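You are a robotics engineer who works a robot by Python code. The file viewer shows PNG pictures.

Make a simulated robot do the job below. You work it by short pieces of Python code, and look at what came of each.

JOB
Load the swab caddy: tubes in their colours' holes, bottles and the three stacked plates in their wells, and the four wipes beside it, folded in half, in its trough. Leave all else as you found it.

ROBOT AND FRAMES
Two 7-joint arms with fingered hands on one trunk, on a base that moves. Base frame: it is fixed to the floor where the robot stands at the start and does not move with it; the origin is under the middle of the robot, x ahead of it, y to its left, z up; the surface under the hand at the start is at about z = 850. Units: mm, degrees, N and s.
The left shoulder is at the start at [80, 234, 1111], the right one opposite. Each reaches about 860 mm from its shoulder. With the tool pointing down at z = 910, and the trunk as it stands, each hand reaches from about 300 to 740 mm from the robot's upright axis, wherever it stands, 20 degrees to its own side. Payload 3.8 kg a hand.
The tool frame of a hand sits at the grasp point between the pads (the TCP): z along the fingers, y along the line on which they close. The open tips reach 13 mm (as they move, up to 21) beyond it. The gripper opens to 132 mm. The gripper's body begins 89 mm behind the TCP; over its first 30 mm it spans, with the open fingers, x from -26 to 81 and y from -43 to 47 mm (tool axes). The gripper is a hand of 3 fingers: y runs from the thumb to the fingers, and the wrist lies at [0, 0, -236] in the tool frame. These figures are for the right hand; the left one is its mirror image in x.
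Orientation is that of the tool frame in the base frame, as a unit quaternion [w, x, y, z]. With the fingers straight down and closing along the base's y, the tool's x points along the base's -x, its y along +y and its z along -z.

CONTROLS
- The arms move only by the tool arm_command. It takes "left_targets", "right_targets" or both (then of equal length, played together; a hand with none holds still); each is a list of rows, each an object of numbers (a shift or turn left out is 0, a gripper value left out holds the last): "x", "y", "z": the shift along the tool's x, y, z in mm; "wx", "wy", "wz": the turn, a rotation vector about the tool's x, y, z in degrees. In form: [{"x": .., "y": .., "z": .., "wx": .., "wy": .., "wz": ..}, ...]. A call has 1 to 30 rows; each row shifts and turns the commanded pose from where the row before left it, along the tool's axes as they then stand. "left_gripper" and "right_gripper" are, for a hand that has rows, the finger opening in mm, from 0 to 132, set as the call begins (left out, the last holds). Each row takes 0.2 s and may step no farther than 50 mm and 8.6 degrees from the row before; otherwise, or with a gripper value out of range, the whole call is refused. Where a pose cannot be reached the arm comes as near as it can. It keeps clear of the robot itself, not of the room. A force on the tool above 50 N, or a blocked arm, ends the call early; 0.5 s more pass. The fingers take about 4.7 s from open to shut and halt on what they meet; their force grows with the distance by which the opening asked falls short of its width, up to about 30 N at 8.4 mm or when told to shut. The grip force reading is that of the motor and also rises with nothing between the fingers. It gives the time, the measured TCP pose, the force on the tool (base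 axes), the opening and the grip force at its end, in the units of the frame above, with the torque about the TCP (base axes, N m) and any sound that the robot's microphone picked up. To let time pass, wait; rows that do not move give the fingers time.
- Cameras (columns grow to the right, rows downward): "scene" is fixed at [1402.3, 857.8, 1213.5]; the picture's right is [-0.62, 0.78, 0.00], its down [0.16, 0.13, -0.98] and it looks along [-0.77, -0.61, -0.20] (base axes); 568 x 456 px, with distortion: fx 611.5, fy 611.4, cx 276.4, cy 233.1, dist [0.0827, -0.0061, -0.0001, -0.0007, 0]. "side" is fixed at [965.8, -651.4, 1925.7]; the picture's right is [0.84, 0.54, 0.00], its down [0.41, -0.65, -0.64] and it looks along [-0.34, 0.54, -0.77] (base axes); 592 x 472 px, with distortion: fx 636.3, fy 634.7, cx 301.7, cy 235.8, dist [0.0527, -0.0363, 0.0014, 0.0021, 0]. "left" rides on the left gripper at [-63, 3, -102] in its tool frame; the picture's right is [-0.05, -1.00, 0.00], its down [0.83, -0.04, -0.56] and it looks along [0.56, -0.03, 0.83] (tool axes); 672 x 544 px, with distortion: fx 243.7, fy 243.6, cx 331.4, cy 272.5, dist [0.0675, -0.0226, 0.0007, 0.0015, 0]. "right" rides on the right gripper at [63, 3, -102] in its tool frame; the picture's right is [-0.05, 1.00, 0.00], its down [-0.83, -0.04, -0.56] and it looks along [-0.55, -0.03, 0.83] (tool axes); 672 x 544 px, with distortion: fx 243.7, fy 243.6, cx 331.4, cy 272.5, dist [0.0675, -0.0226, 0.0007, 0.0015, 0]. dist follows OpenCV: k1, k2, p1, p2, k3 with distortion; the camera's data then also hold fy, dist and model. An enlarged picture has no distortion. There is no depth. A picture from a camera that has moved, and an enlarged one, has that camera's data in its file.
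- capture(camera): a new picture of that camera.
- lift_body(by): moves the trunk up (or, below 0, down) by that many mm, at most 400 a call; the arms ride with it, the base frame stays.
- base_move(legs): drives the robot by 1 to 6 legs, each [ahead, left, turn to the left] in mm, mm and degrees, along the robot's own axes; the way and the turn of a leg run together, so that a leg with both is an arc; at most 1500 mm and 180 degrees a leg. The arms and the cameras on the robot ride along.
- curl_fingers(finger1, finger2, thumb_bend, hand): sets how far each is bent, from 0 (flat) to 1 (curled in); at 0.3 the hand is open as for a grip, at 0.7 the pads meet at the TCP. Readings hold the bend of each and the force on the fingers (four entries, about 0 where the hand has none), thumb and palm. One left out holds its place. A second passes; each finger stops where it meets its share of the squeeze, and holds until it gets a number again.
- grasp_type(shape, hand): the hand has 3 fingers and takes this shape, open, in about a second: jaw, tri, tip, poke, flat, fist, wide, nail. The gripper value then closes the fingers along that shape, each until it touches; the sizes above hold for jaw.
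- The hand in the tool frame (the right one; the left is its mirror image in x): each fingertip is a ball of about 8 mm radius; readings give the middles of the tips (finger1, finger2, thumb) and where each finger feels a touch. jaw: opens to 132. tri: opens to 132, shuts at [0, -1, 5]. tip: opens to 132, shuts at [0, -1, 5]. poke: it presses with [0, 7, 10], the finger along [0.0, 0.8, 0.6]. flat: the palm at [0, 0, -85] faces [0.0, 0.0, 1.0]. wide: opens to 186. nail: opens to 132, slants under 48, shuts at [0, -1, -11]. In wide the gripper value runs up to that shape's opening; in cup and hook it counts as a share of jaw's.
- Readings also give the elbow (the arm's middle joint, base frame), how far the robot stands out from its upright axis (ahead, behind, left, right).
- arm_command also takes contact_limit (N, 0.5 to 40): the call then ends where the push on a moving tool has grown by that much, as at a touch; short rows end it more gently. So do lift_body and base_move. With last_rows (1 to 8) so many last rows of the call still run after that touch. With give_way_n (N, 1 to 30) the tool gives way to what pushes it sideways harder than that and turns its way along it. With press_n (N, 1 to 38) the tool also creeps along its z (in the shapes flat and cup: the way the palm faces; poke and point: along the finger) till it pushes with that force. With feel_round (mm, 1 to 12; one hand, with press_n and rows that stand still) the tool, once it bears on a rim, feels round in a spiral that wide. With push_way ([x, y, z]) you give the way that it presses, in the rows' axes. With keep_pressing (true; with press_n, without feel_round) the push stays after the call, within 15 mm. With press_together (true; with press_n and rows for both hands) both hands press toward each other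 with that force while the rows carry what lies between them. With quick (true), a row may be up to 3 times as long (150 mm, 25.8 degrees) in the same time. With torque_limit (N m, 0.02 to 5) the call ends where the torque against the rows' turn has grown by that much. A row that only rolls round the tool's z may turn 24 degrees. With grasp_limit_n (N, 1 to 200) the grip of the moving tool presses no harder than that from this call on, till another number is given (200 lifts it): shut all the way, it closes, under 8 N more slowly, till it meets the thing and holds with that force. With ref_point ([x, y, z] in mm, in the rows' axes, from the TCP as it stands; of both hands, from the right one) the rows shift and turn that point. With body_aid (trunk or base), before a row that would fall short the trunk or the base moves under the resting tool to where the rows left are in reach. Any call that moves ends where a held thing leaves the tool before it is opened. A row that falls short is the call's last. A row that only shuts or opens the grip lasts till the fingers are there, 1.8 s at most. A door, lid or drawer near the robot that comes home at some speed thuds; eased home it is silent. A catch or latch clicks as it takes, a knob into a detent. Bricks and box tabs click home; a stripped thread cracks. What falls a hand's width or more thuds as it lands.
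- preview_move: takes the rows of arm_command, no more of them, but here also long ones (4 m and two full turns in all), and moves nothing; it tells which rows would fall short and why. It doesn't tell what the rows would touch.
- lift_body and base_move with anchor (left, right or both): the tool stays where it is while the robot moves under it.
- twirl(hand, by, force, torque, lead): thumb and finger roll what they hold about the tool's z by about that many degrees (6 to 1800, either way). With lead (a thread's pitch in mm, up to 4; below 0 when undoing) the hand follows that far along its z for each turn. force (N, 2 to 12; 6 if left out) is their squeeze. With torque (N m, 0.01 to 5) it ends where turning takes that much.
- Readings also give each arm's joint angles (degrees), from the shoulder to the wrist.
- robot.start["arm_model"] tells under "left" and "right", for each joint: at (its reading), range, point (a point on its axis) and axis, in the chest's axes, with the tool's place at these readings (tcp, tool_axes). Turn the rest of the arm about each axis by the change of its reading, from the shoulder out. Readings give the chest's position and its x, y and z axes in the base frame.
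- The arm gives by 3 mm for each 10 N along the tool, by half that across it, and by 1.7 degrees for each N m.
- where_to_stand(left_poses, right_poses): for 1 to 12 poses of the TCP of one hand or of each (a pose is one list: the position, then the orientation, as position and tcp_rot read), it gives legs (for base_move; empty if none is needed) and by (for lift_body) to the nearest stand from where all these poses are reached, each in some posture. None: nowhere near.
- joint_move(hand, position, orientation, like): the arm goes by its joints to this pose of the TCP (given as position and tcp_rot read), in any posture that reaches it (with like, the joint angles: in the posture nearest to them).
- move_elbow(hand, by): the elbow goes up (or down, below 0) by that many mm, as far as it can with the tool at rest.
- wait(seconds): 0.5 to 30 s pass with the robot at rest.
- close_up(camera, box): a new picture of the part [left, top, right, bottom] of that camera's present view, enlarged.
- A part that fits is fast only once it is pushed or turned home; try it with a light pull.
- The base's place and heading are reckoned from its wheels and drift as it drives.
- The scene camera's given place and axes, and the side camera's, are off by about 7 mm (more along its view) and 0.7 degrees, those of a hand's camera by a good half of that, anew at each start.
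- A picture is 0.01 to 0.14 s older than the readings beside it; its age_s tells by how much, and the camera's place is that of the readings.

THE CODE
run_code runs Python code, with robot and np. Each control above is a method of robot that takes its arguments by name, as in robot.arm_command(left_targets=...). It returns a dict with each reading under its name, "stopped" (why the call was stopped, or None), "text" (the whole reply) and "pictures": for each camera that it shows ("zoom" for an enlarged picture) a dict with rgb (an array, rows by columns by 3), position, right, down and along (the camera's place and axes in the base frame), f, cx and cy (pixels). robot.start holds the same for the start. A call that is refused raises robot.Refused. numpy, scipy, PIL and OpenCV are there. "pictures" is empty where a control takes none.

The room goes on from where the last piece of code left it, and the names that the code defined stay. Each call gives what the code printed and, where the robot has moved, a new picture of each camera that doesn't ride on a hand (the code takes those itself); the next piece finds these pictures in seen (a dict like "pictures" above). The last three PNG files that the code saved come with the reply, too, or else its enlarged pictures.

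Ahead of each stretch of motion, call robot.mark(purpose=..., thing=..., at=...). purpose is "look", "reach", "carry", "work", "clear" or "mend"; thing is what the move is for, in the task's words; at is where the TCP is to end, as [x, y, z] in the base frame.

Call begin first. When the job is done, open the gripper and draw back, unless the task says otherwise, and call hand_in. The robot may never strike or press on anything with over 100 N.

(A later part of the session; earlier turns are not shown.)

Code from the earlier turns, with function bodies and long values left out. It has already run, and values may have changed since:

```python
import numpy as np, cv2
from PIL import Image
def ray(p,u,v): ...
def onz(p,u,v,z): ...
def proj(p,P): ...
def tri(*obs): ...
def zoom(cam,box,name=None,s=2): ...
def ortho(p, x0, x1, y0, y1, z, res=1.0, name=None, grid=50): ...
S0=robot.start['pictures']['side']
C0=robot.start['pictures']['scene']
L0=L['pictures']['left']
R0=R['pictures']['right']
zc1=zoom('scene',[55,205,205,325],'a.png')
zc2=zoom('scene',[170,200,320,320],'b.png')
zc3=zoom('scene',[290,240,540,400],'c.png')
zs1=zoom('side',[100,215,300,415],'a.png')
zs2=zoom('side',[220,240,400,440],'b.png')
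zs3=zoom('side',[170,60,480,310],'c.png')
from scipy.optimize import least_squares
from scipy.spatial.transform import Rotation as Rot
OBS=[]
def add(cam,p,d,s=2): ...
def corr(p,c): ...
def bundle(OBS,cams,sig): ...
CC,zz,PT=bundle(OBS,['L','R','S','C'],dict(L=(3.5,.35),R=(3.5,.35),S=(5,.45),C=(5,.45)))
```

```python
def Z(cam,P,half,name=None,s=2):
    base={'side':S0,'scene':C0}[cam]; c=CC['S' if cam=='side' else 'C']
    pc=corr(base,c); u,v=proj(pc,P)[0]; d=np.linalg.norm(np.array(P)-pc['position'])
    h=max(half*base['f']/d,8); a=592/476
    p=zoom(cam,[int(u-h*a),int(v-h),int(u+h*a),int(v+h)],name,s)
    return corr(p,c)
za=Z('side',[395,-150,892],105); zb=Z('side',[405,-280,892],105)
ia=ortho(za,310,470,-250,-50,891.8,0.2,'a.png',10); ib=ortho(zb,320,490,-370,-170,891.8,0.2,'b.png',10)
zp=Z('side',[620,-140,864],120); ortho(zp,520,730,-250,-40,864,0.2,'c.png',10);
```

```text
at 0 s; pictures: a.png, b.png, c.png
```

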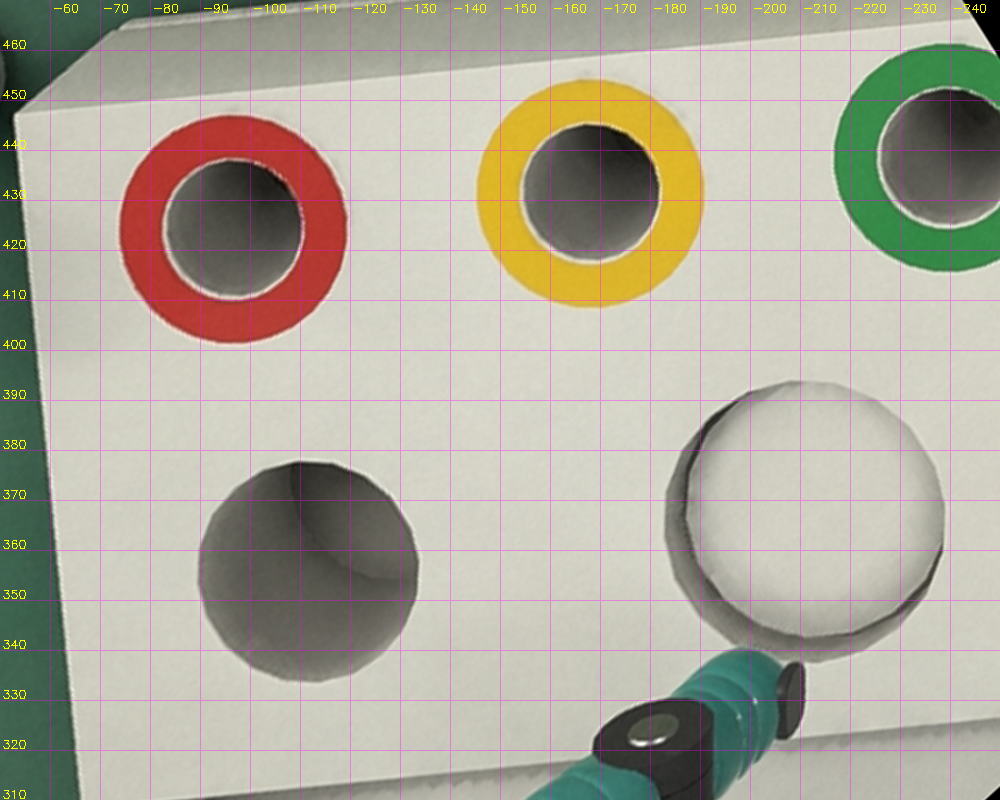

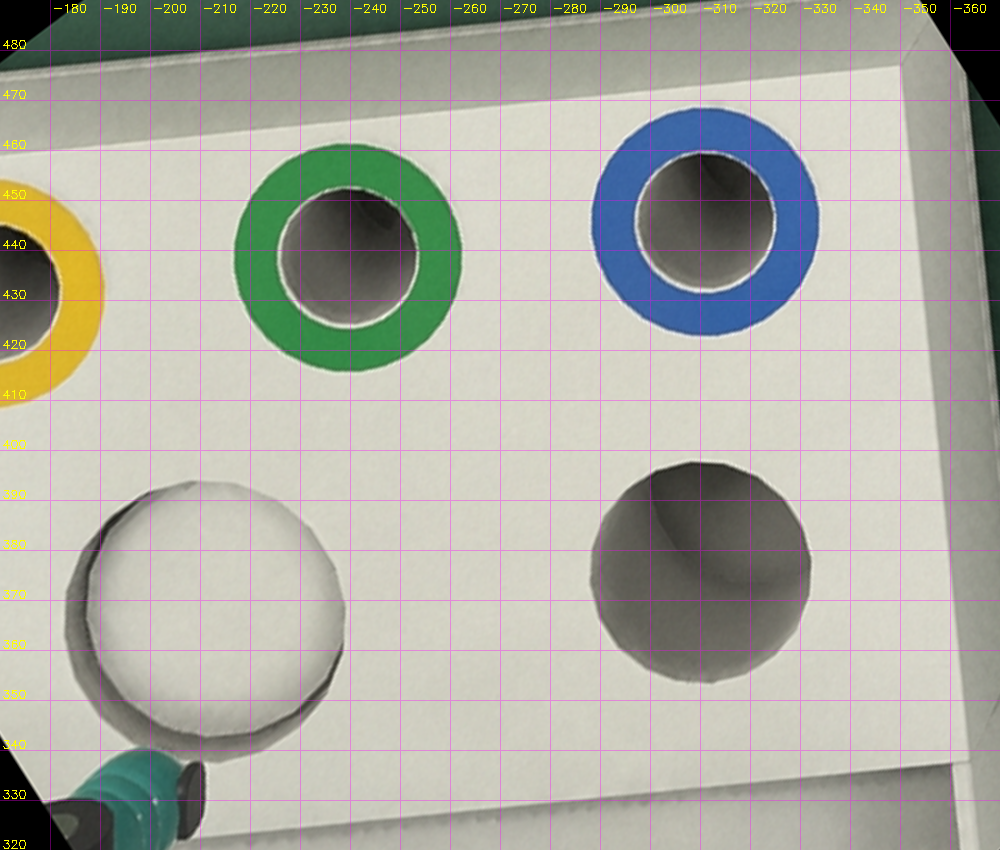

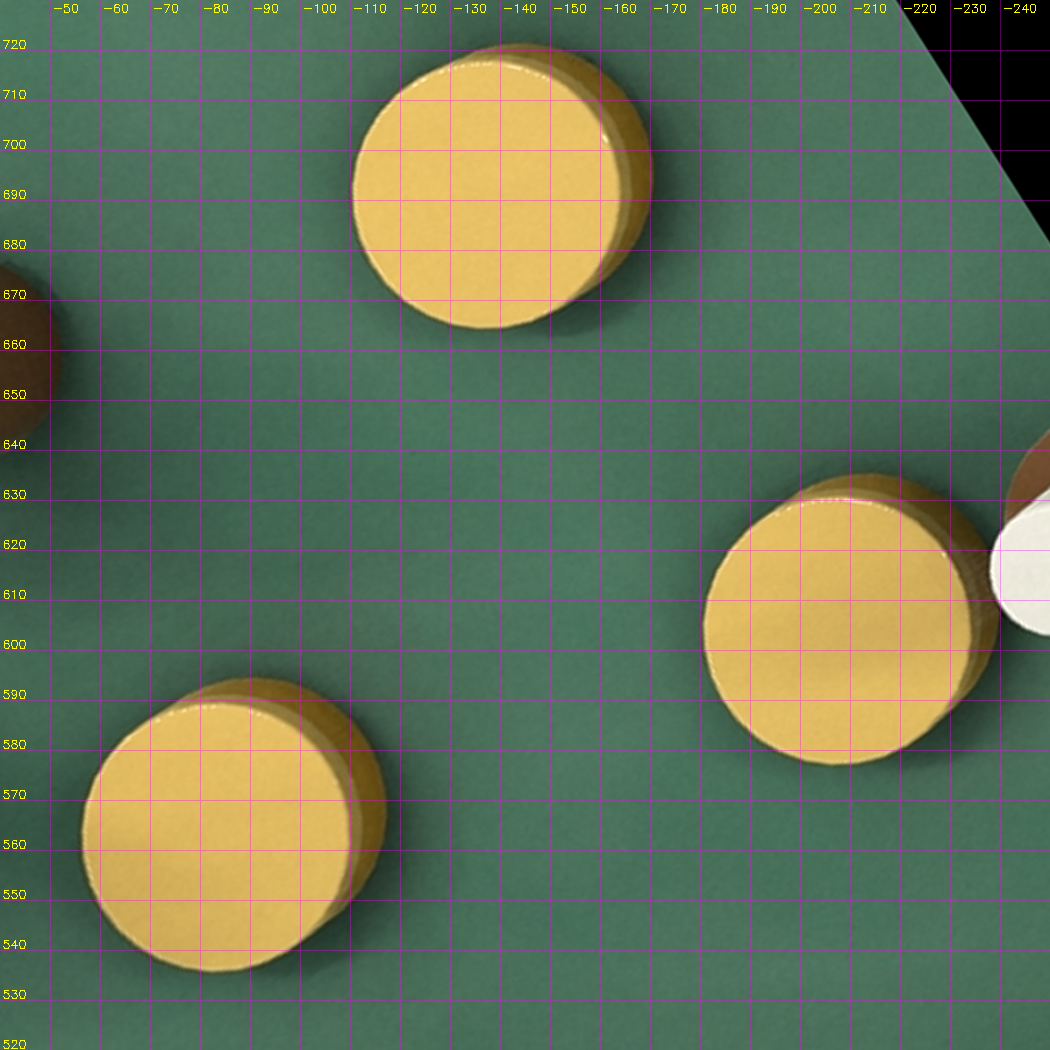

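```python
zl=Z('scene',[402,180,1180],130,'a.png'); zr=Z('scene',[436,-196,1140],130,'b.png'); zr2=Z('side',[436,-196,1120],120,'c.png')
def Rq(q): return Rot.from_quat([q[1],q[2],q[3],q[0]]).as_matrix()
def tips(st,h):
    return np.array(st[h+'_position'])+np.array(st[h+'_fingertips'])@Rq(st[h+'_tcp_rot']).T
print(proj(zl,tips(robot.start,'left'))*2); print(proj(zr,tips(robot.start,'right'))*2); print(proj(zr2,tips(robot.start,'right'))*2)
print(zl['f'],zr['f'],zr2['f'])
```

```text
[[774.6 779.1]
 [816.9 766.8]
 [360.  742.8]]
[[799.7 759.4]
 [736.6 767.7]
 [405.2 729.9]]
[[773.8 427.9]
 [845.2 464.4]
 [437.2 831.7]]
2118.2 2507.1 2112.9
at 0 s; pictures: a.png, b.png, c.png
```

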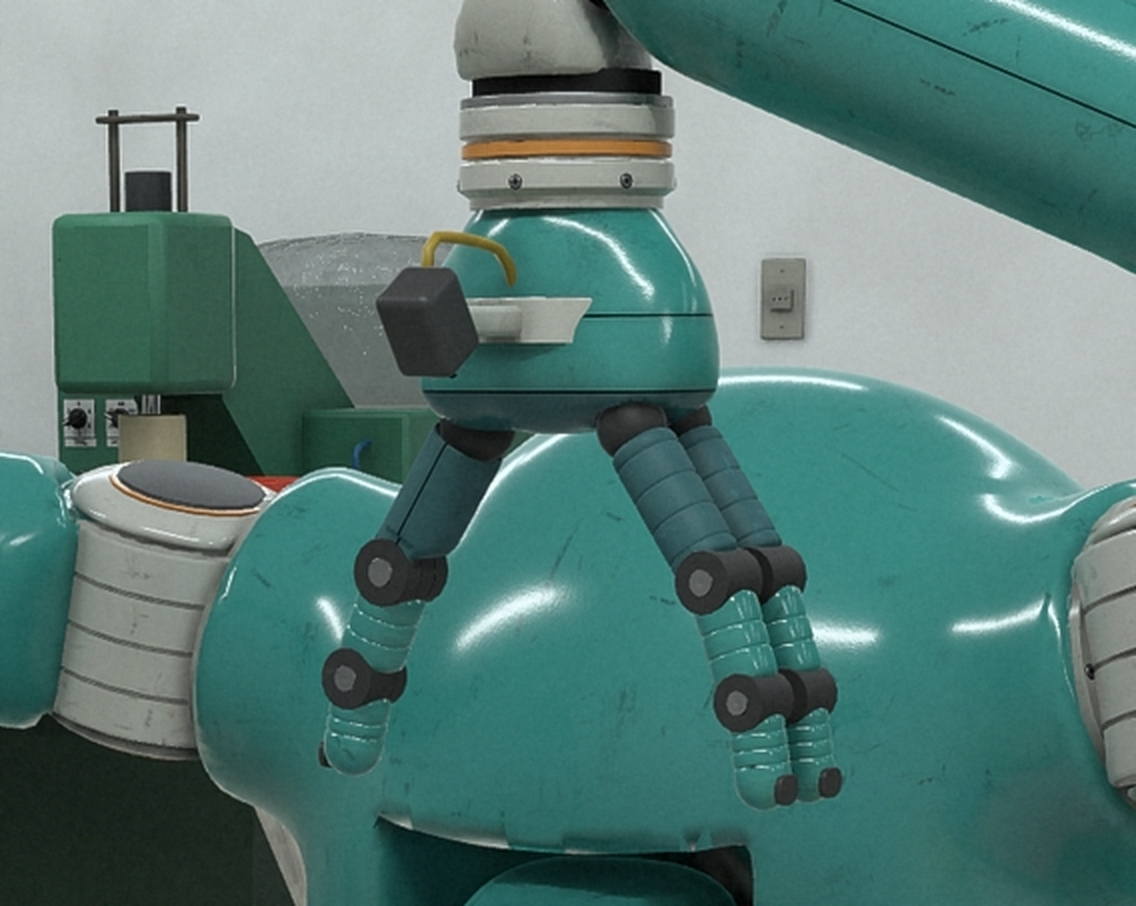

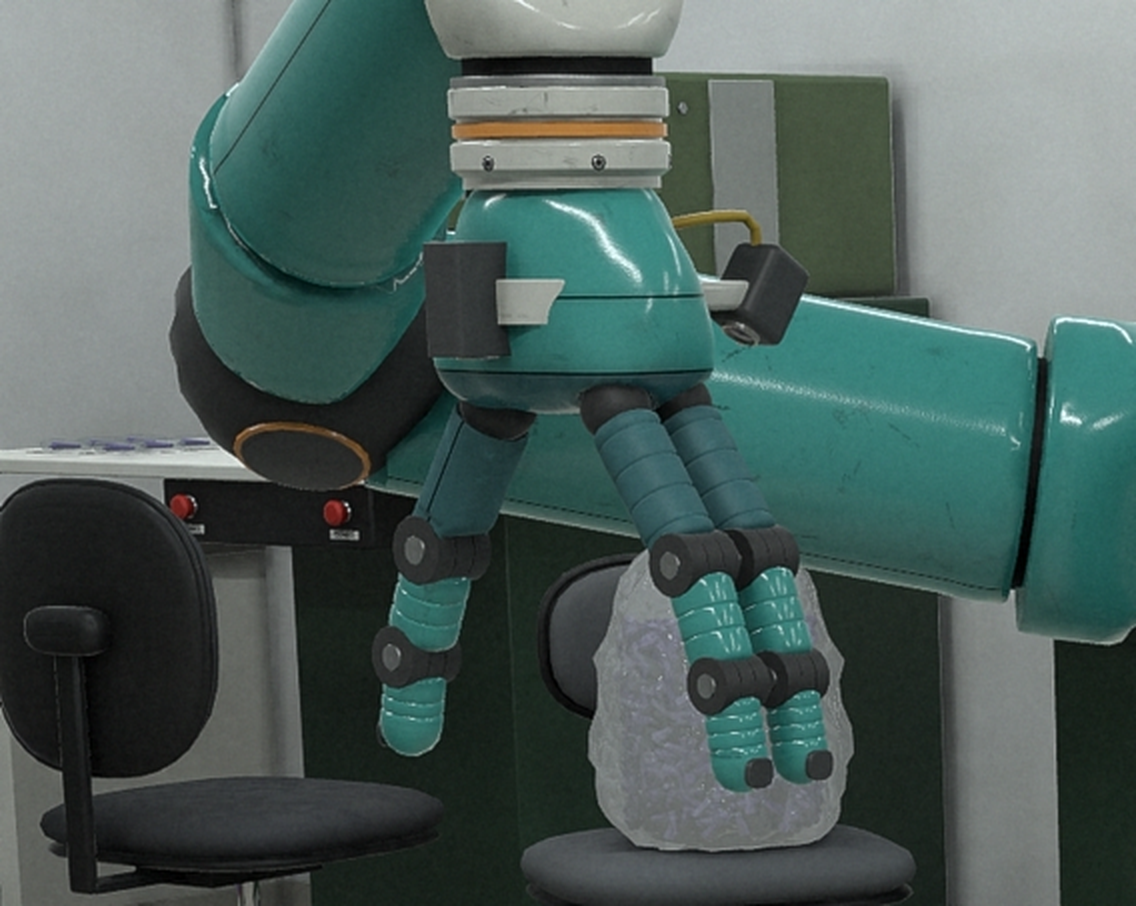

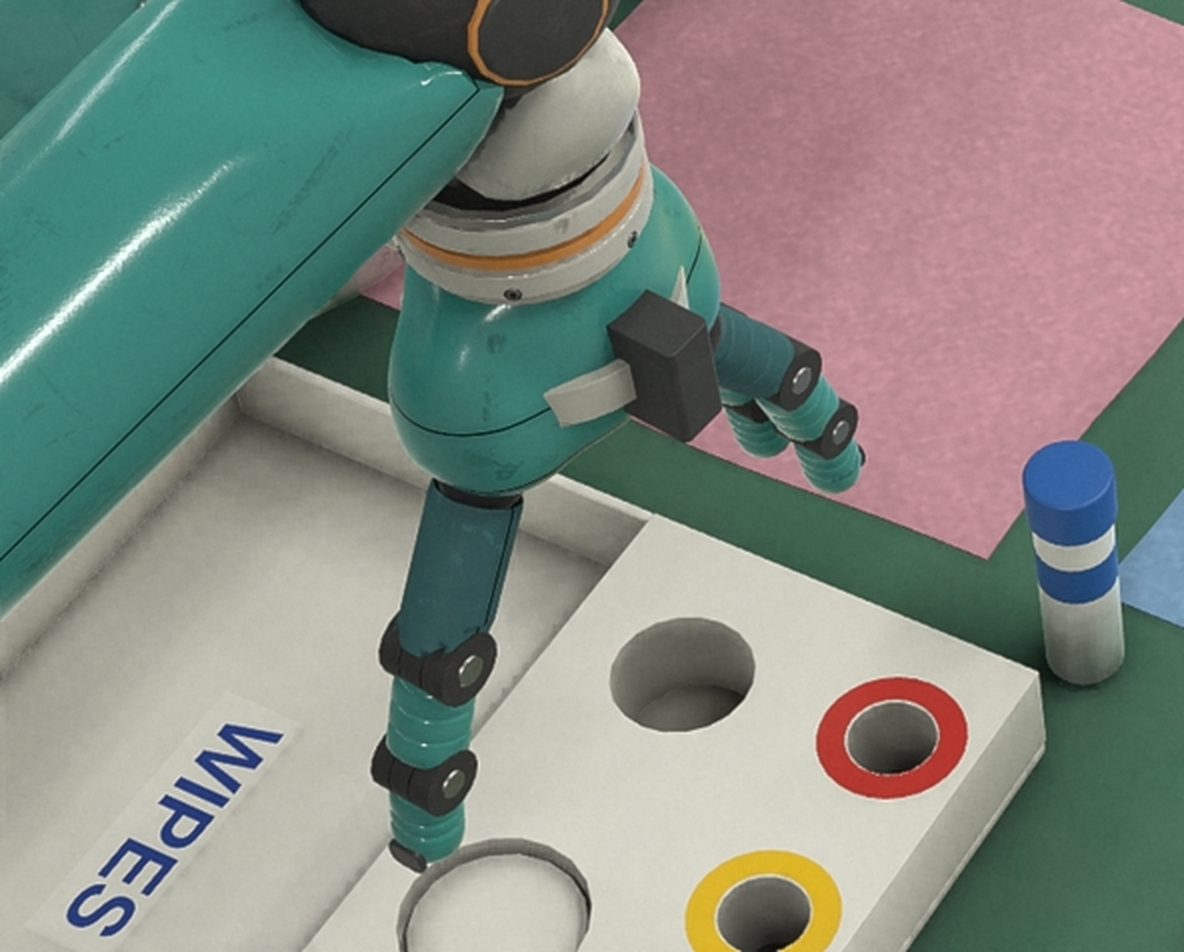

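```python
from scipy.interpolate import PchipInterpolator, CubicSpline
from scipy.spatial.transform import Slerp
PT['pA']=np.array([562.6,-83.2,864.]);PT['pB']=np.array([604.1,-207.4,864.]);PT['pC']=np.array([691.2,-137.2,864.])
PT['hred']=np.array([424.4,-96.8,891.8]);PT['hyel']=np.array([431.5,-168.2,891.8]);PT['hgrn']=np.array([438.7,-239.7,891.8]);PT['hblu']=np.array([445.9,-311.2,891.8])
PT['hw1']=np.array([355.6,-111.7,891.8]);PT['hw2']=np.array([375.5,-310.2,891.8]);PT['hpl']=np.array([365.6,-211.0,891.8])
ST=dict(robot.start)
def DOWN(yaw,tx=0,ty=0):
    # yaw about base z, then lean about base x and y
    return Rot.from_rotvec(np.radians([tx,ty,0])).as_matrix()@Rot.from_euler('z',yaw,degrees=True).as_matrix()@np.diag([-1.,1,-1])
def quat(Rm):
    q=Rot.from_matrix(Rm).as_quat(); return [float(q[3]),float(q[0]),float(q[1]),float(q[2])]
def pose(h): return np.array(ST[h+'_position'],float),Rq(ST[h+'_tcp_rot'])
def yawof(Rm): return np.degrees(np.arctan2(-Rm[0,1],Rm[1,1]))
def torows(p,Rm,poses):
    rows=[]
    for q,Q in poses:
        d=Rm.T@(np.array(q,float)-p); w=np.degrees(Rot.from_matrix(Rm.T@Q).as_rotvec())
        rows.append(dict(x=float(d[0]),y=float(d[1]),z=float(d[2]),wx=float(w[0]),wy=float(w[1]),wz=float(w[2]))); p=np.array(q,float);Rm=Q
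    return rows
def prev(h,poses):
    r=robot.preview_move(**{h+'_targets':torows(*pose(h),poses)}); print(r['text']); return r
prev('right',[([435,-15,975],DOWN(5)),([435,-15,938],DOWN(5)),([446,-311,990],DOWN(5)),([446,-311,945],DOWN(5)),([574,-8,938],DOWN(5)),([424,-97,945],DOWN(5)),([543,-321,938],DOWN(5)),([654,-24,990],DOWN(5)),([654,-24,938],DOWN(5)),([355,-112,1010],DOWN(5)),([355,-112,945],DOWN(5)),([641,-280,938],DOWN(5)),([375,-310,945],DOWN(5)),([691,-137,868],DOWN(5)),([365,-211,900],DOWN(5))])
prev('left',[([670,431,980],DOWN(0)),([670,431,938],DOWN(0)),([550,100,1050],DOWN(-30)),([431,-168,1000],DOWN(-60)),([431,-168,945],DOWN(-60))]);
```

```text
every row is in reach
right fingertips at the last pose, as now bent (base frame): [[347.0, -138.0, 895.0], [371.0, -136.0, 895.0], [372.0, -286.0, 896.0]]
left hand would fall short: row 1, 4, 5 (row 1: the arm is stretched; short by 9.0 mm and 0.0 degrees; the last pose is in reach with the trunk moved by -200.0 mm; with body_aid the robot looks for a place from which the rows are in reach)
left fingertips at the last pose, as now bent (base frame): [[501.0, -142.0, 940.0], [489.0, -121.0, 940.0], [366.0, -206.0, 941.0]]
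at 0 s; pictures: scene, side
```

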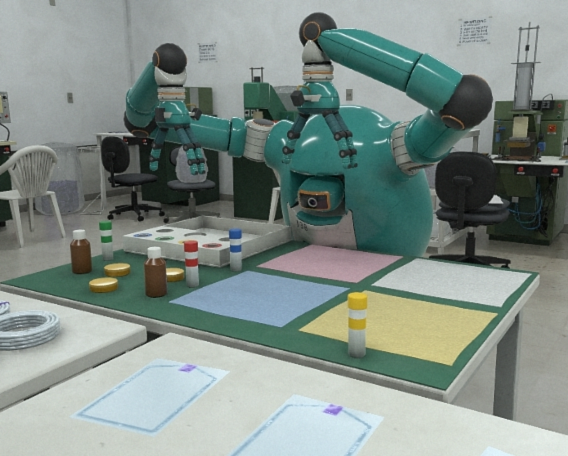

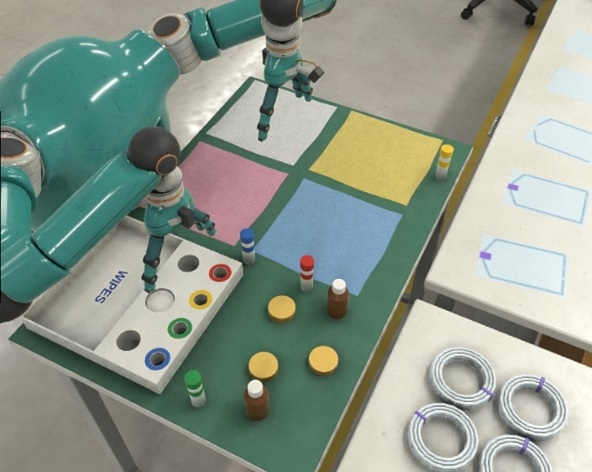

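```python
def pv(h,poses):
    r=robot.preview_move(**{h+'_targets':torows(*pose(h),poses)}); return r['text'].split('\n')[0]
def LEAN(yaw,lean,az):
    # tool points along azimuth az, 'lean' degrees off straight down
    ax=np.array([np.sin(np.radians(az)),-np.cos(np.radians(az)),0])
    return Rot.from_rotvec(np.radians(lean)*ax).as_matrix()@DOWN(yaw)
print(LEAN(0,10,0)[:,2])
for yaw in(-30,-60,-90):
  for lean in (0,8,15):
    print(yaw,lean,pv('left',[([500,50,1050],LEAN(yaw/2,lean,yaw/2)),([431,-168,1000],LEAN(yaw,lean,yaw)),([431,-168,945],LEAN(yaw,lean,yaw))]))
for lean in (0,5,10,15):
    print(lean,pv('left',[([660,425,985],LEAN(10,lean,10)),([670,431,938],LEAN(10,lean,10))]))
```

```text
[ 0.2  0.  -1. ]
-30 0 left hand would fall short: row 2, 3 (row 2: the arm would meet the other arm; short by 54.0 mm and 3.0 degrees; the last pose is in reach with the trunk moved by -200.0 mm; with body_aid the robot looks for a place from which the rows are in reach)
-30 8 left hand would fall short: row 2, 3 (row 2: the arm would meet the other arm; short by 39.0 mm and 3.0 degrees; the last pose is in reach with the trunk moved by -200.0 mm; with body_aid the robot looks for a place from which the rows are in reach)
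-30 15 left hand would fall short: row 3 (row 3: the arm would meet the other arm; short by 48.0 mm and 0.0 degrees; the last pose is in reach with the trunk moved by -50.0 mm; with body_aid the robot looks for a place from which the rows are in reach)
-60 0 left hand would fall short: row 2, 3 (row 2: the arm would meet the other arm; short by 54.0 mm and 7.0 degrees; the last pose is in reach with the trunk moved by -200.0 mm; with body_aid the robot looks for a place from which the rows are in reach)
-60 8 left hand would fall short: row 2, 3 (row 2: the arm would meet the other arm; short by 32.0 mm and 4.0 degrees; the last pose is in reach with the trunk moved by -200.0 mm; with body_aid the robot looks for a place from which the rows are in reach)
-60 15 left hand would fall short: row 3 (row 3: the arm would meet the other arm; short by 53.0 mm and 0.0 degrees; the last pose is in reach with the trunk moved by -50.0 mm; with body_aid the robot looks for a place from which the rows are in reach)
-90 0 left hand would fall short: row 2, 3 (row 2: the arm would meet the other arm; short by 54.0 mm and 11.0 degrees; no clear posture reaches the last pose from here; it does with the base -71.0 mm ahead and -71.0 to the left; it does with the tool turned by [0.0, -30.0, 0.0] degrees about the base axes; with body_aid the robot looks for a place from which the rows are in reach)
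-90 8 left hand would fall short: row 2, 3 (row 2: the arm would meet the other arm; short by 29.0 mm and 6.0 degrees; the last pose is in reach with the trunk moved by -100.0 mm; with body_aid the robot looks for a place from which the rows are in reach)
-90 15 left hand would fall short: row 2, 3 (row 2: the arm would meet the other arm; short by 6.0 mm and 1.0 degrees; the last pose is in reach with the trunk moved by -50.0 mm; with body_aid the robot looks for a place from which the rows are in reach)
0 every row is in reach
5 every row is in reach
10 every row is in reach
15 every row is in reach
at 0 s; pictures: scene, side
```

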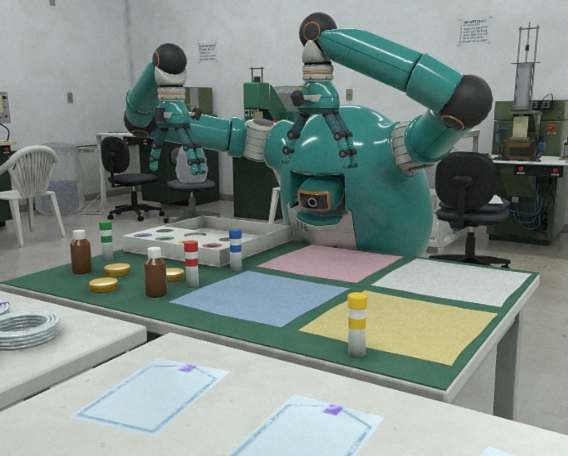

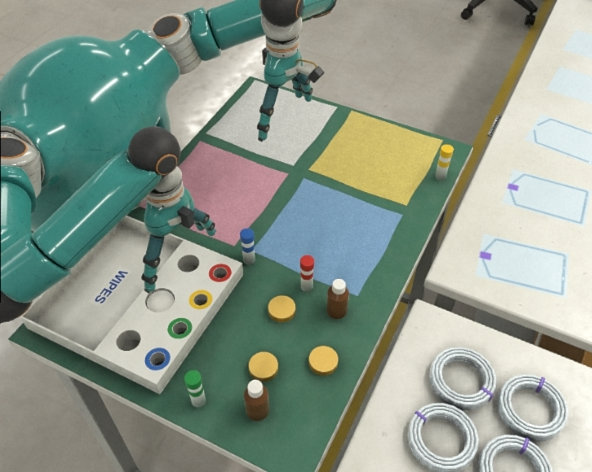

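```python
def pv2(l,r):
    return robot.preview_move(left_targets=torows(*pose('left'),l),right_targets=torows(*pose('right'),r))['text'].split('\n')[0]
rr=[([641,-280,990],DOWN(5))]*4
for yaw in(0,-20,-40,-60):
    print(yaw,pv2([([668,430,975],DOWN(0)),([500,50,1030],DOWN(yaw/2)),([431,-168,995],DOWN(yaw)),([431,-168,945],DOWN(yaw))],rr))
# own arm model, to foresee joint angles
AM=robot.start['arm_model']
def fk(h,q,st=None,full=False):
    st=st or ST; m=AM[h]; Rm=np.eye(3); t=np.zeros(3); pts=[]
    for i in range(7):
        a=np.array(m['axis'][i]);a=a/np.linalg.norm(a);p=np.array(m['point'][i]); pts.append(Rm@p+t)
        Ri=Rot.from_rotvec(a*np.radians(q[i]-m['at'][i])).as_matrix()
        t=Rm@(p-Ri@p)+t; Rm=Rm@Ri
    C=np.array(st['chest axes']).T; c=np.array(st['chest position'])
    P=C@(Rm@np.array(m['tcp'])+t)+c; Q=C@Rm@np.array(m['tool_axes']).T
    return (P,Q,[C@p+c for p in pts]) if full else (P,Q)
print(fk('right',ST['right_joint angles'],full=True))
```

```text
0 left hand would fall short: row 1 (row 1: the arm is stretched; short by 6.0 mm and 0.0 degrees; the last pose is in reach with the trunk moved by -200.0 mm; with body_aid the robot looks for a place from which the rows are in reach)
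-20 left hand would fall short: row 1 (row 1: the arm is stretched; short by 6.0 mm and 0.0 degrees; the last pose is in reach with the trunk moved by -200.0 mm; with body_aid the robot looks for a place from which the rows are in reach)
-40 left hand would fall short: row 1 (row 1: the arm is stretched; short by 6.0 mm and 0.0 degrees; the last pose is in reach with the trunk moved by -200.0 mm; with body_aid the robot looks for a place from which the rows are in reach)
-60 left hand would fall short: row 1 (row 1: the arm is stretched; short by 6.0 mm and 0.0 degrees; the last pose is in reach with the trunk moved by -200.0 mm; with body_aid the robot looks for a place from which the rows are in reach)
(array([ 436.8, -195.9, 1063.8]), array([[-1., -0., -0.],
       [-0.,  1.,  0.],
       [ 0.,  0., -1.]]), [array([  52.2, -173.9, 1092.3]), array([  80.2, -235. , 1107.7]), array([ 148.5, -302.1, 1121.1]), array([ 324.5, -439. , 1167. ]), array([ 377.8, -370. , 1215.5]), array([ 437.3, -196.1, 1300.1]), array([ 437.2, -196. , 1245.1])])
at 0 s; pictures: scene, side
```

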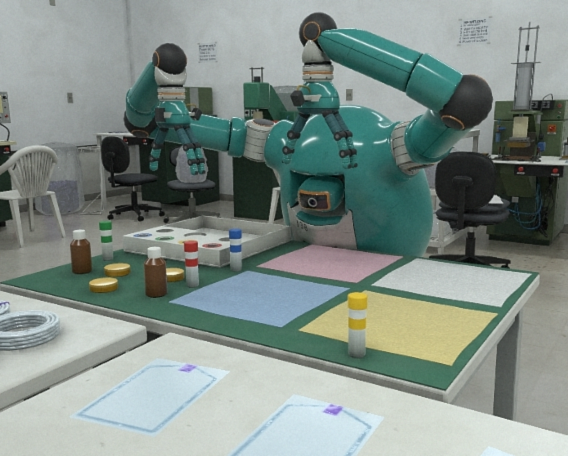

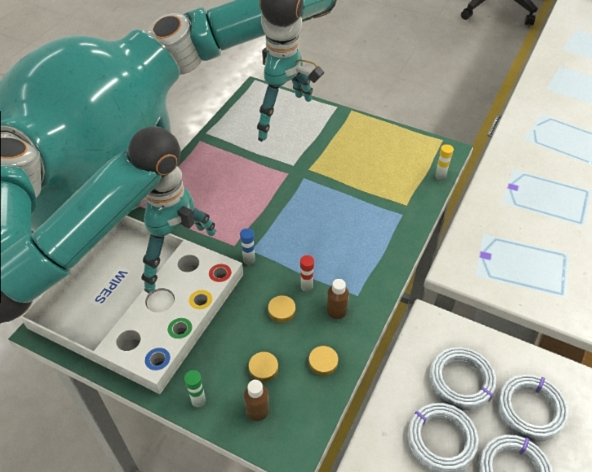

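```python
def smooth(p0,R0_,wps,blend=40):
    P=[np.array(p0,float)]+[np.array(w[0],float) for w in wps]; Rs=[R0_]+[w[1] for w in wps]
    pts=[P[0]];par=[0.]
    for i in range(1,len(P)-1):
        a,b,c=P[i-1],P[i],P[i+1]; la,lc=np.linalg.norm(b-a),np.linalg.norm(c-b)
        if la<1e-6 or lc<1e-6: pts.append(b);par.append(i);continue
        bl=wps[i-1][2] if len(wps[i-1])>2 else blend
        fa=min(bl/la,0.5 if i>1 else 0.85); fc=min(bl/lc,0.5 if i<len(P)-2 else 0.85)
        s=b+(a-b)*fa; e=b+(c-b)*fc
        for t in np.linspace(0,1,15):
            pts.append((1-t)**2*s+2*t*(1-t)*b+t*t*e); par.append((1-t)**2*(i-fa)+2*t*(1-t)*i+t*t*(i+fc))
    pts.append(P[-1]);par.append(len(P)-1)
    pts=np.array(pts);par=np.array(par); sl=Slerp(np.arange(len(P)),Rot.from_matrix(np.array(Rs)))
    rr=sl(np.clip(par,0,len(P)-1)); dang=np.degrees((rr[:-1].inv()*rr[1:]).magnitude())
    ds=np.maximum(np.linalg.norm(np.diff(pts,axis=0),axis=1),dang*5.5)+1e-6
    s=np.concatenate([[0],np.cumsum(ds)])
    def at(u):
        v=u*s[-1]; return np.array([np.interp(v,s,pts[:,k]) for k in range(3)]), sl(np.clip(np.interp(v,s,par),0,len(P)-1)).as_matrix()
    return at,s[-1]
def profile(n,ramp=2.5,r0=True,r1=True):
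    i=np.arange(n)+.5; w=np.ones(n)
    if r0: w=np.minimum(w,i/ramp+0.1)
    if r1: w=np.minimum(w,(n-i)/ramp+0.1)
    return np.cumsum(w)/w.sum(), w.max()/w.sum()
def plan(paths,v=40,n=None,blend=40,ramp=2.5):
    F={h:smooth(*pose(h),w,blend) for h,w in paths.items()}; Lm=max(f[1] for f in F.values())
    k=n or 1
    while profile(k,ramp)[1]*Lm>v: k+=1
    us=profile(k,ramp)[0]
    return {h:[F[h][0](u) for u in us] for h in F}
LOG=[]
def upd(r,show=True):
    for k,v in r.items():
        if k not in('pictures','text'): ST[k]=v
    LOG.append({k:v for k,v in r.items() if k!='pictures'})
    if show: print(r['text'].split('\n')[0][:300],'| stopped:',r['stopped'],'t',r.get('t'))
    return r
def show(h):
    p,Rm=pose(h); print(h,'pos',p,'yaw %.1f'%yawof(Rm),'zaxis',np.round(Rm[:,2],3).tolist(),'F',ST[h+'_force'],'T',ST[h+'_wrist_torque'],'w',ST[h+'_gripper_width'],'gf',ST[h+'_grasp_force'],'ff',ST[h+'_finger forces'],'\n   tips',ST[h+'_fingertips'],'q',ST[h+'_joint angles'])
def run(pl,grip=None,hold=0,**kw):
    n=len(next(iter(pl.values()))); allrows={h:torows(*pose(h),pl[h])+[{'x':0.}]*hold for h in pl}; n+=hold
    for a in range(0,n,30):
        args={h+'_targets':allrows[h][a:a+30] for h in pl}
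        if a==0:
            for h,g in (grip or {}).items(): args[h+'_gripper']=g
        r=upd(robot.arm_command(**args,**kw))
        if r['stopped']: break
    for h in pl: show(h)
    return r
def go(paths,grip=None,v=40,n=None,blend=40,hold=0,ramp=2.5,**kw):
    return run(plan(paths,v,n,blend,ramp),grip,hold,**kw)
robot.mark(purpose='reach',thing='blue tube',at=[435,-15,940])
r=go({'right':[([437,-30,1030],DOWN(5)),([437,-13.5,970],DOWN(5))]},{'right':54},n=12,blend=70)
print(r['text'])
```

```text
t: 2.8 | stopped: None t 2.8
right pos [437.5 -13.8 969.9] yaw 5.0 zaxis [0.002, -0.002, -1.0] F [0.2, -0.1, 0.0] T [0.01, 0.04, 0.0] w 53.6 gf 0.0 ff [0.1, 0.0, 0.0, 0.1, 0.0, 0.1] 
   tips [[11.9, 34.5, 5.1], [-11.6, 35.0, 4.5], [-0.2, -35.3, 3.9]] q [124.0, 46.0, -77.0, 103.7, -74.4, 89.6, 169.9]
t: 2.8
left_position: [402.5, 180.2, 1100.0]
left_tcp_rot: [0.001, -0.003, 1.0, 0.001]
left_force: [0.2, -0.1, 0.1]
left_wrist_torque: [0.02, 0.02, 0.0]
left_gripper_width: 131.8
left_grasp_force: 0.1
left_shape: jaw
left_bend: [0.3, 0.3, 0.3]
left_finger forces: [0.0, 0.1, 0.0, 0.0, 0.1, 0.0]
left_fingertips: [[-11.8, 74.2, 5.8], [12.1, 73.2, 4.5], [0.2, -75.0, 4.1]]
left_joint angles: [117.9, 70.8, -50.5, 112.0, -62.5, 113.0, -13.0]
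left_elbow: [315.0, 434.9, 1207.9]
right_position: [437.5, -13.8, 969.9]
right_tcp_rot: [0.001, -0.044, 0.999, -0.001]
right_force: [0.2, -0.1, 0.0]
right_wrist_torque: [0.01, 0.04, 0.0]
right_gripper_width: 53.6
right_grasp_force: 0.0
right_shape: jaw
right_bend: [0.54, 0.54, 0.54]
right_finger forces: [0.1, 0.0, 0.0, 0.1, 0.0, 0.1]
right_fingertips: [[11.9, 34.5, 5.1], [-11.6, 35.0, 4.5], [-0.2, -35.3, 3.9]]
right_joint angles: [124.0, 46.0, -77.0, 103.7, -74.4, 89.6, 169.9]
right_elbow: [382.0, -307.0, 1201.2]
right joints allow a turn about the tool's z of: [0.0, -340.0]
trunk travel left (down, up): [-400.0, 82.0]
robot x, y, heading: [2.2, -0.6, 0.1]
stands out: [490.0, 280.0, 500.0, 360.0]
chest position: [33.6, 0.1, 1101.1]
chest axes: [[0.915, 0.0, -0.4034], [0.0, 1.0, 0.0], [0.4034, 0.0, 0.915]]
at 3 s; pictures: scene, side
```

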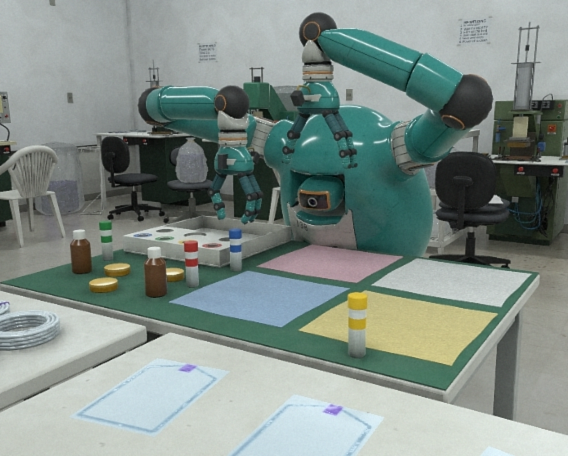

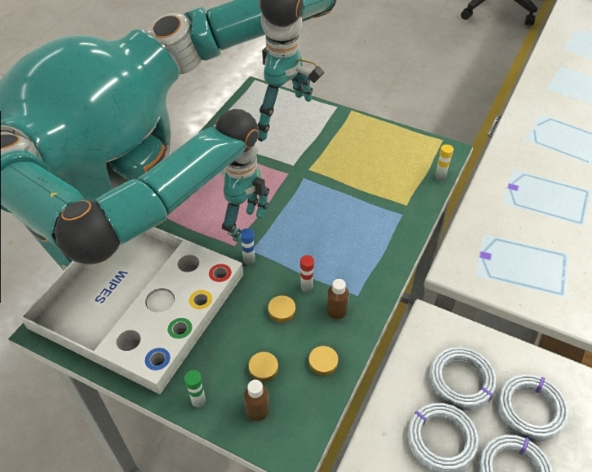

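```python
def circ3(c,r,n=60):
    a=np.linspace(0,2*np.pi,n); return np.array(c)+np.stack([r*np.cos(a),r*np.sin(a),0*a],1)
def overlay(p,balls=(),rings=(),name=None,s=2,pts=()):
    im=cv2.resize(p['rgb'],None,fx=s,fy=s,interpolation=cv2.INTER_CUBIC)
    T=lambda uv:(uv+.5)*s-.5
    for c,r in balls:
        u,v=T(proj(p,c)[0]); rr=r*p['f']*s/((np.array(c)-p['position'])@p['along'])
        for a in np.arange(0,360,15): cv2.circle(im,(int(round(u+rr*np.cos(np.radians(a)))),int(round(v+rr*np.sin(np.radians(a))))),1,(255,0,255),-1)
    for c,r in rings:
        for u,v in T(proj(p,circ3(c,r,37))): cv2.circle(im,(int(round(u)),int(round(v))),1,(255,0,255),-1)
    for c in pts:
        u,v=T(proj(p,c)[0]); cv2.drawMarker(im,(int(round(u)),int(round(v))),(255,0,0),cv2.MARKER_CROSS,12,1)
    if name: Image.fromarray(im).save(name)
    return im
def tipballs(h,off=(0,0,0)): 
    t=tips(ST,h)+off; return [(t[0],8),(t[1],8),(t[2],9)]
def handcam(h,P=None,half=60):
    p=robot.capture(camera=h)['pictures'][h]
    if P is None: return p
    u,v=proj(p,P)[0]; a=672/544
    return zoom(h,[int(max(0,u-half*a)),int(max(0,v-half)),int(min(672,u+half*a)),int(min(544,v+half))])
P=np.array([435,-15,955.])
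a=Z('side',P,45); b=Z('scene',P,45); c=handcam('right',P,100)
for p,n in((a,'a.png'),(b,'b.png'),(c,'c.png')):
    overlay(p,tipballs('right'),[(PT['tblue'],14)],n); print((proj(p,tips(ST,'right'))+.5)*2-.5, p['f']*2/((P-p['position'])@p['along']))
```

```text
[[711.  143.2]
 [927.3 219.6]
 [441.9 677.6]] 10.59789810086875
[[924.6 389.4]
 [786.  423.8]
 [278.9 328.4]] 10.203202169382026
[[1075.   480.7]
 [1056.5  706.2]
 [ 309.6  641.7]] 10.204514851099454
at 3 s; pictures: a.png, b.png, c.png
```

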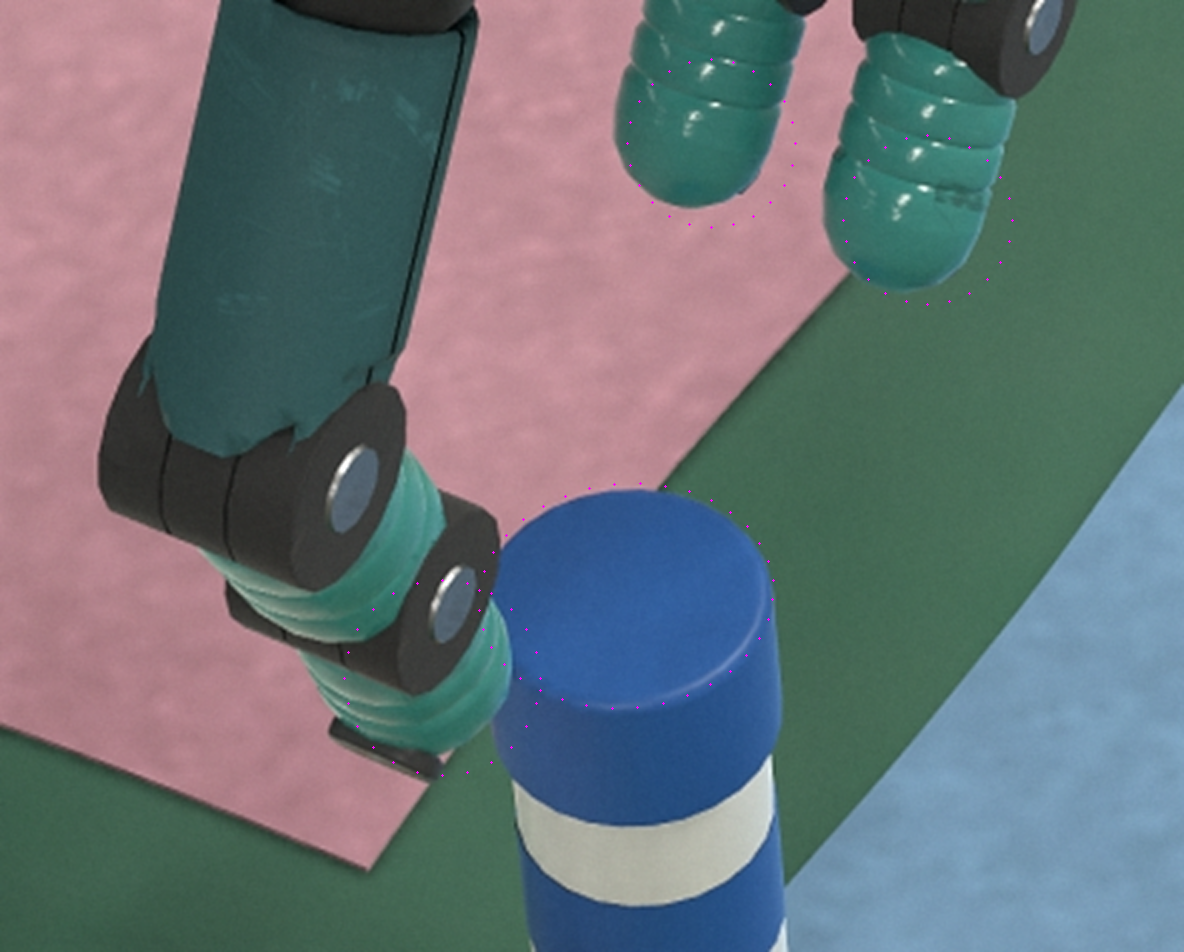

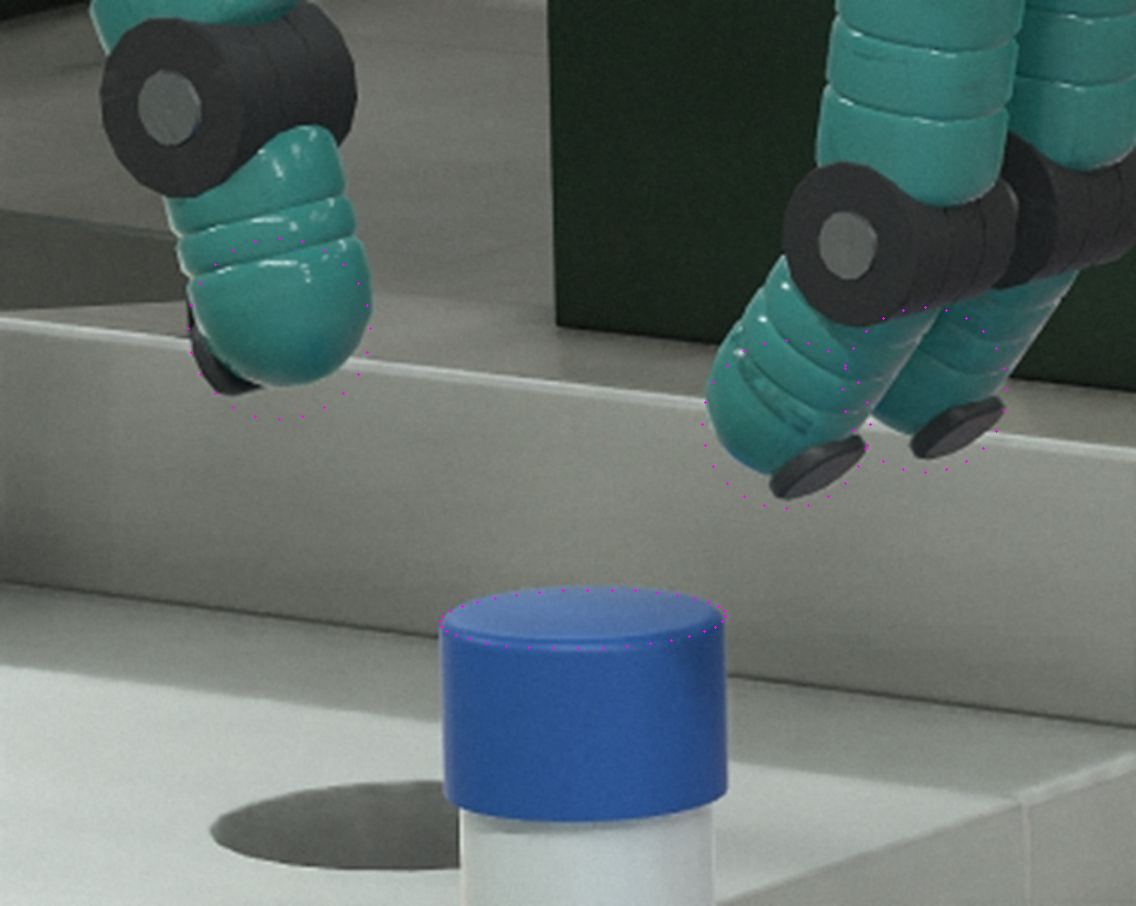

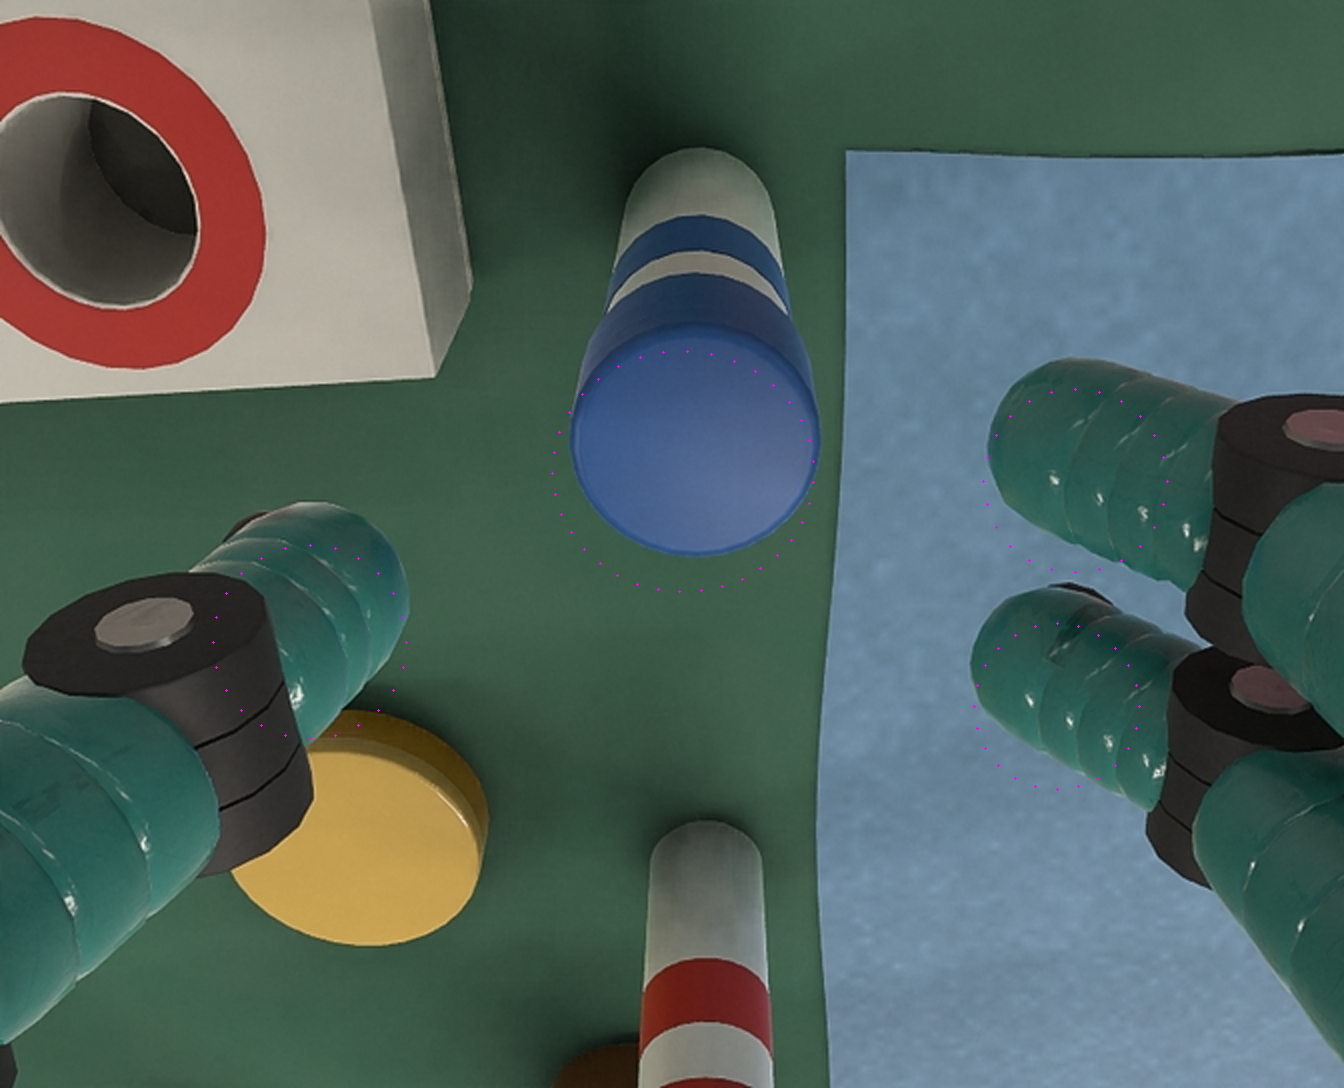

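```python
OFF={'right':np.array([-1.6,-1.25,2.7]),'left':np.zeros(3)}
def grasp_pose(h,c,ztip,Rm,dy=1.8):
    p=np.array([c[0],c[1],ztip])-Rm@np.array([0,dy,4.5]); return p-OFF[h]
Rm=DOWN(15); g=grasp_pose('right',[435.2,-14.8],930.5,Rm); print(g)
go({'right':[(g,Rm)]},v=14)
r=upd(robot.arm_command(right_targets=[{'x':0}],right_gripper=0,grasp_limit_n=15)); show('right')
P=np.array([435,-15,905.])
a=Z('side',P,60,'a.png'); b=Z('scene',P,60,'b.png')
```

```text
[437.3 -15.3 932.3]
t: 4.3 | stopped: None t 4.3
right pos [437.  -14.7 932.3] yaw 14.8 zaxis [0.0, -0.002, -1.0] F [0.2, -0.1, 0.0] T [0.0, 0.05, 0.0] w 53.6 gf 0.1 ff [0.1, 0.1, 0.0, 0.1, 0.0, 0.1] 
   tips [[11.9, 34.5, 5.1], [-11.6, 35.0, 4.5], [-0.2, -35.3, 3.9]] q [120.0, 45.3, -78.3, 105.5, -78.6, 87.0, 161.3]
t: 6.4 | stopped: None t 6.4
right pos [437.1 -14.7 932.5] yaw 14.7 zaxis [0.0, -0.002, -1.0] F [0.5, -0.1, 0.1] T [0.01, 0.08, 0.0] w 19.3 gf 12.0 ff [4.9, 5.0, 0.0, 0.0, 10.2, 0.0] 
   tips [[11.8, 18.4, 4.3], [-12.0, 18.3, 5.0], [-0.1, -17.6, 3.8]] q [120.0, 45.3, -78.3, 105.5, -78.6, 87.0, 161.4]
at 6 s; pictures: scene, side, a.png, b.png
```

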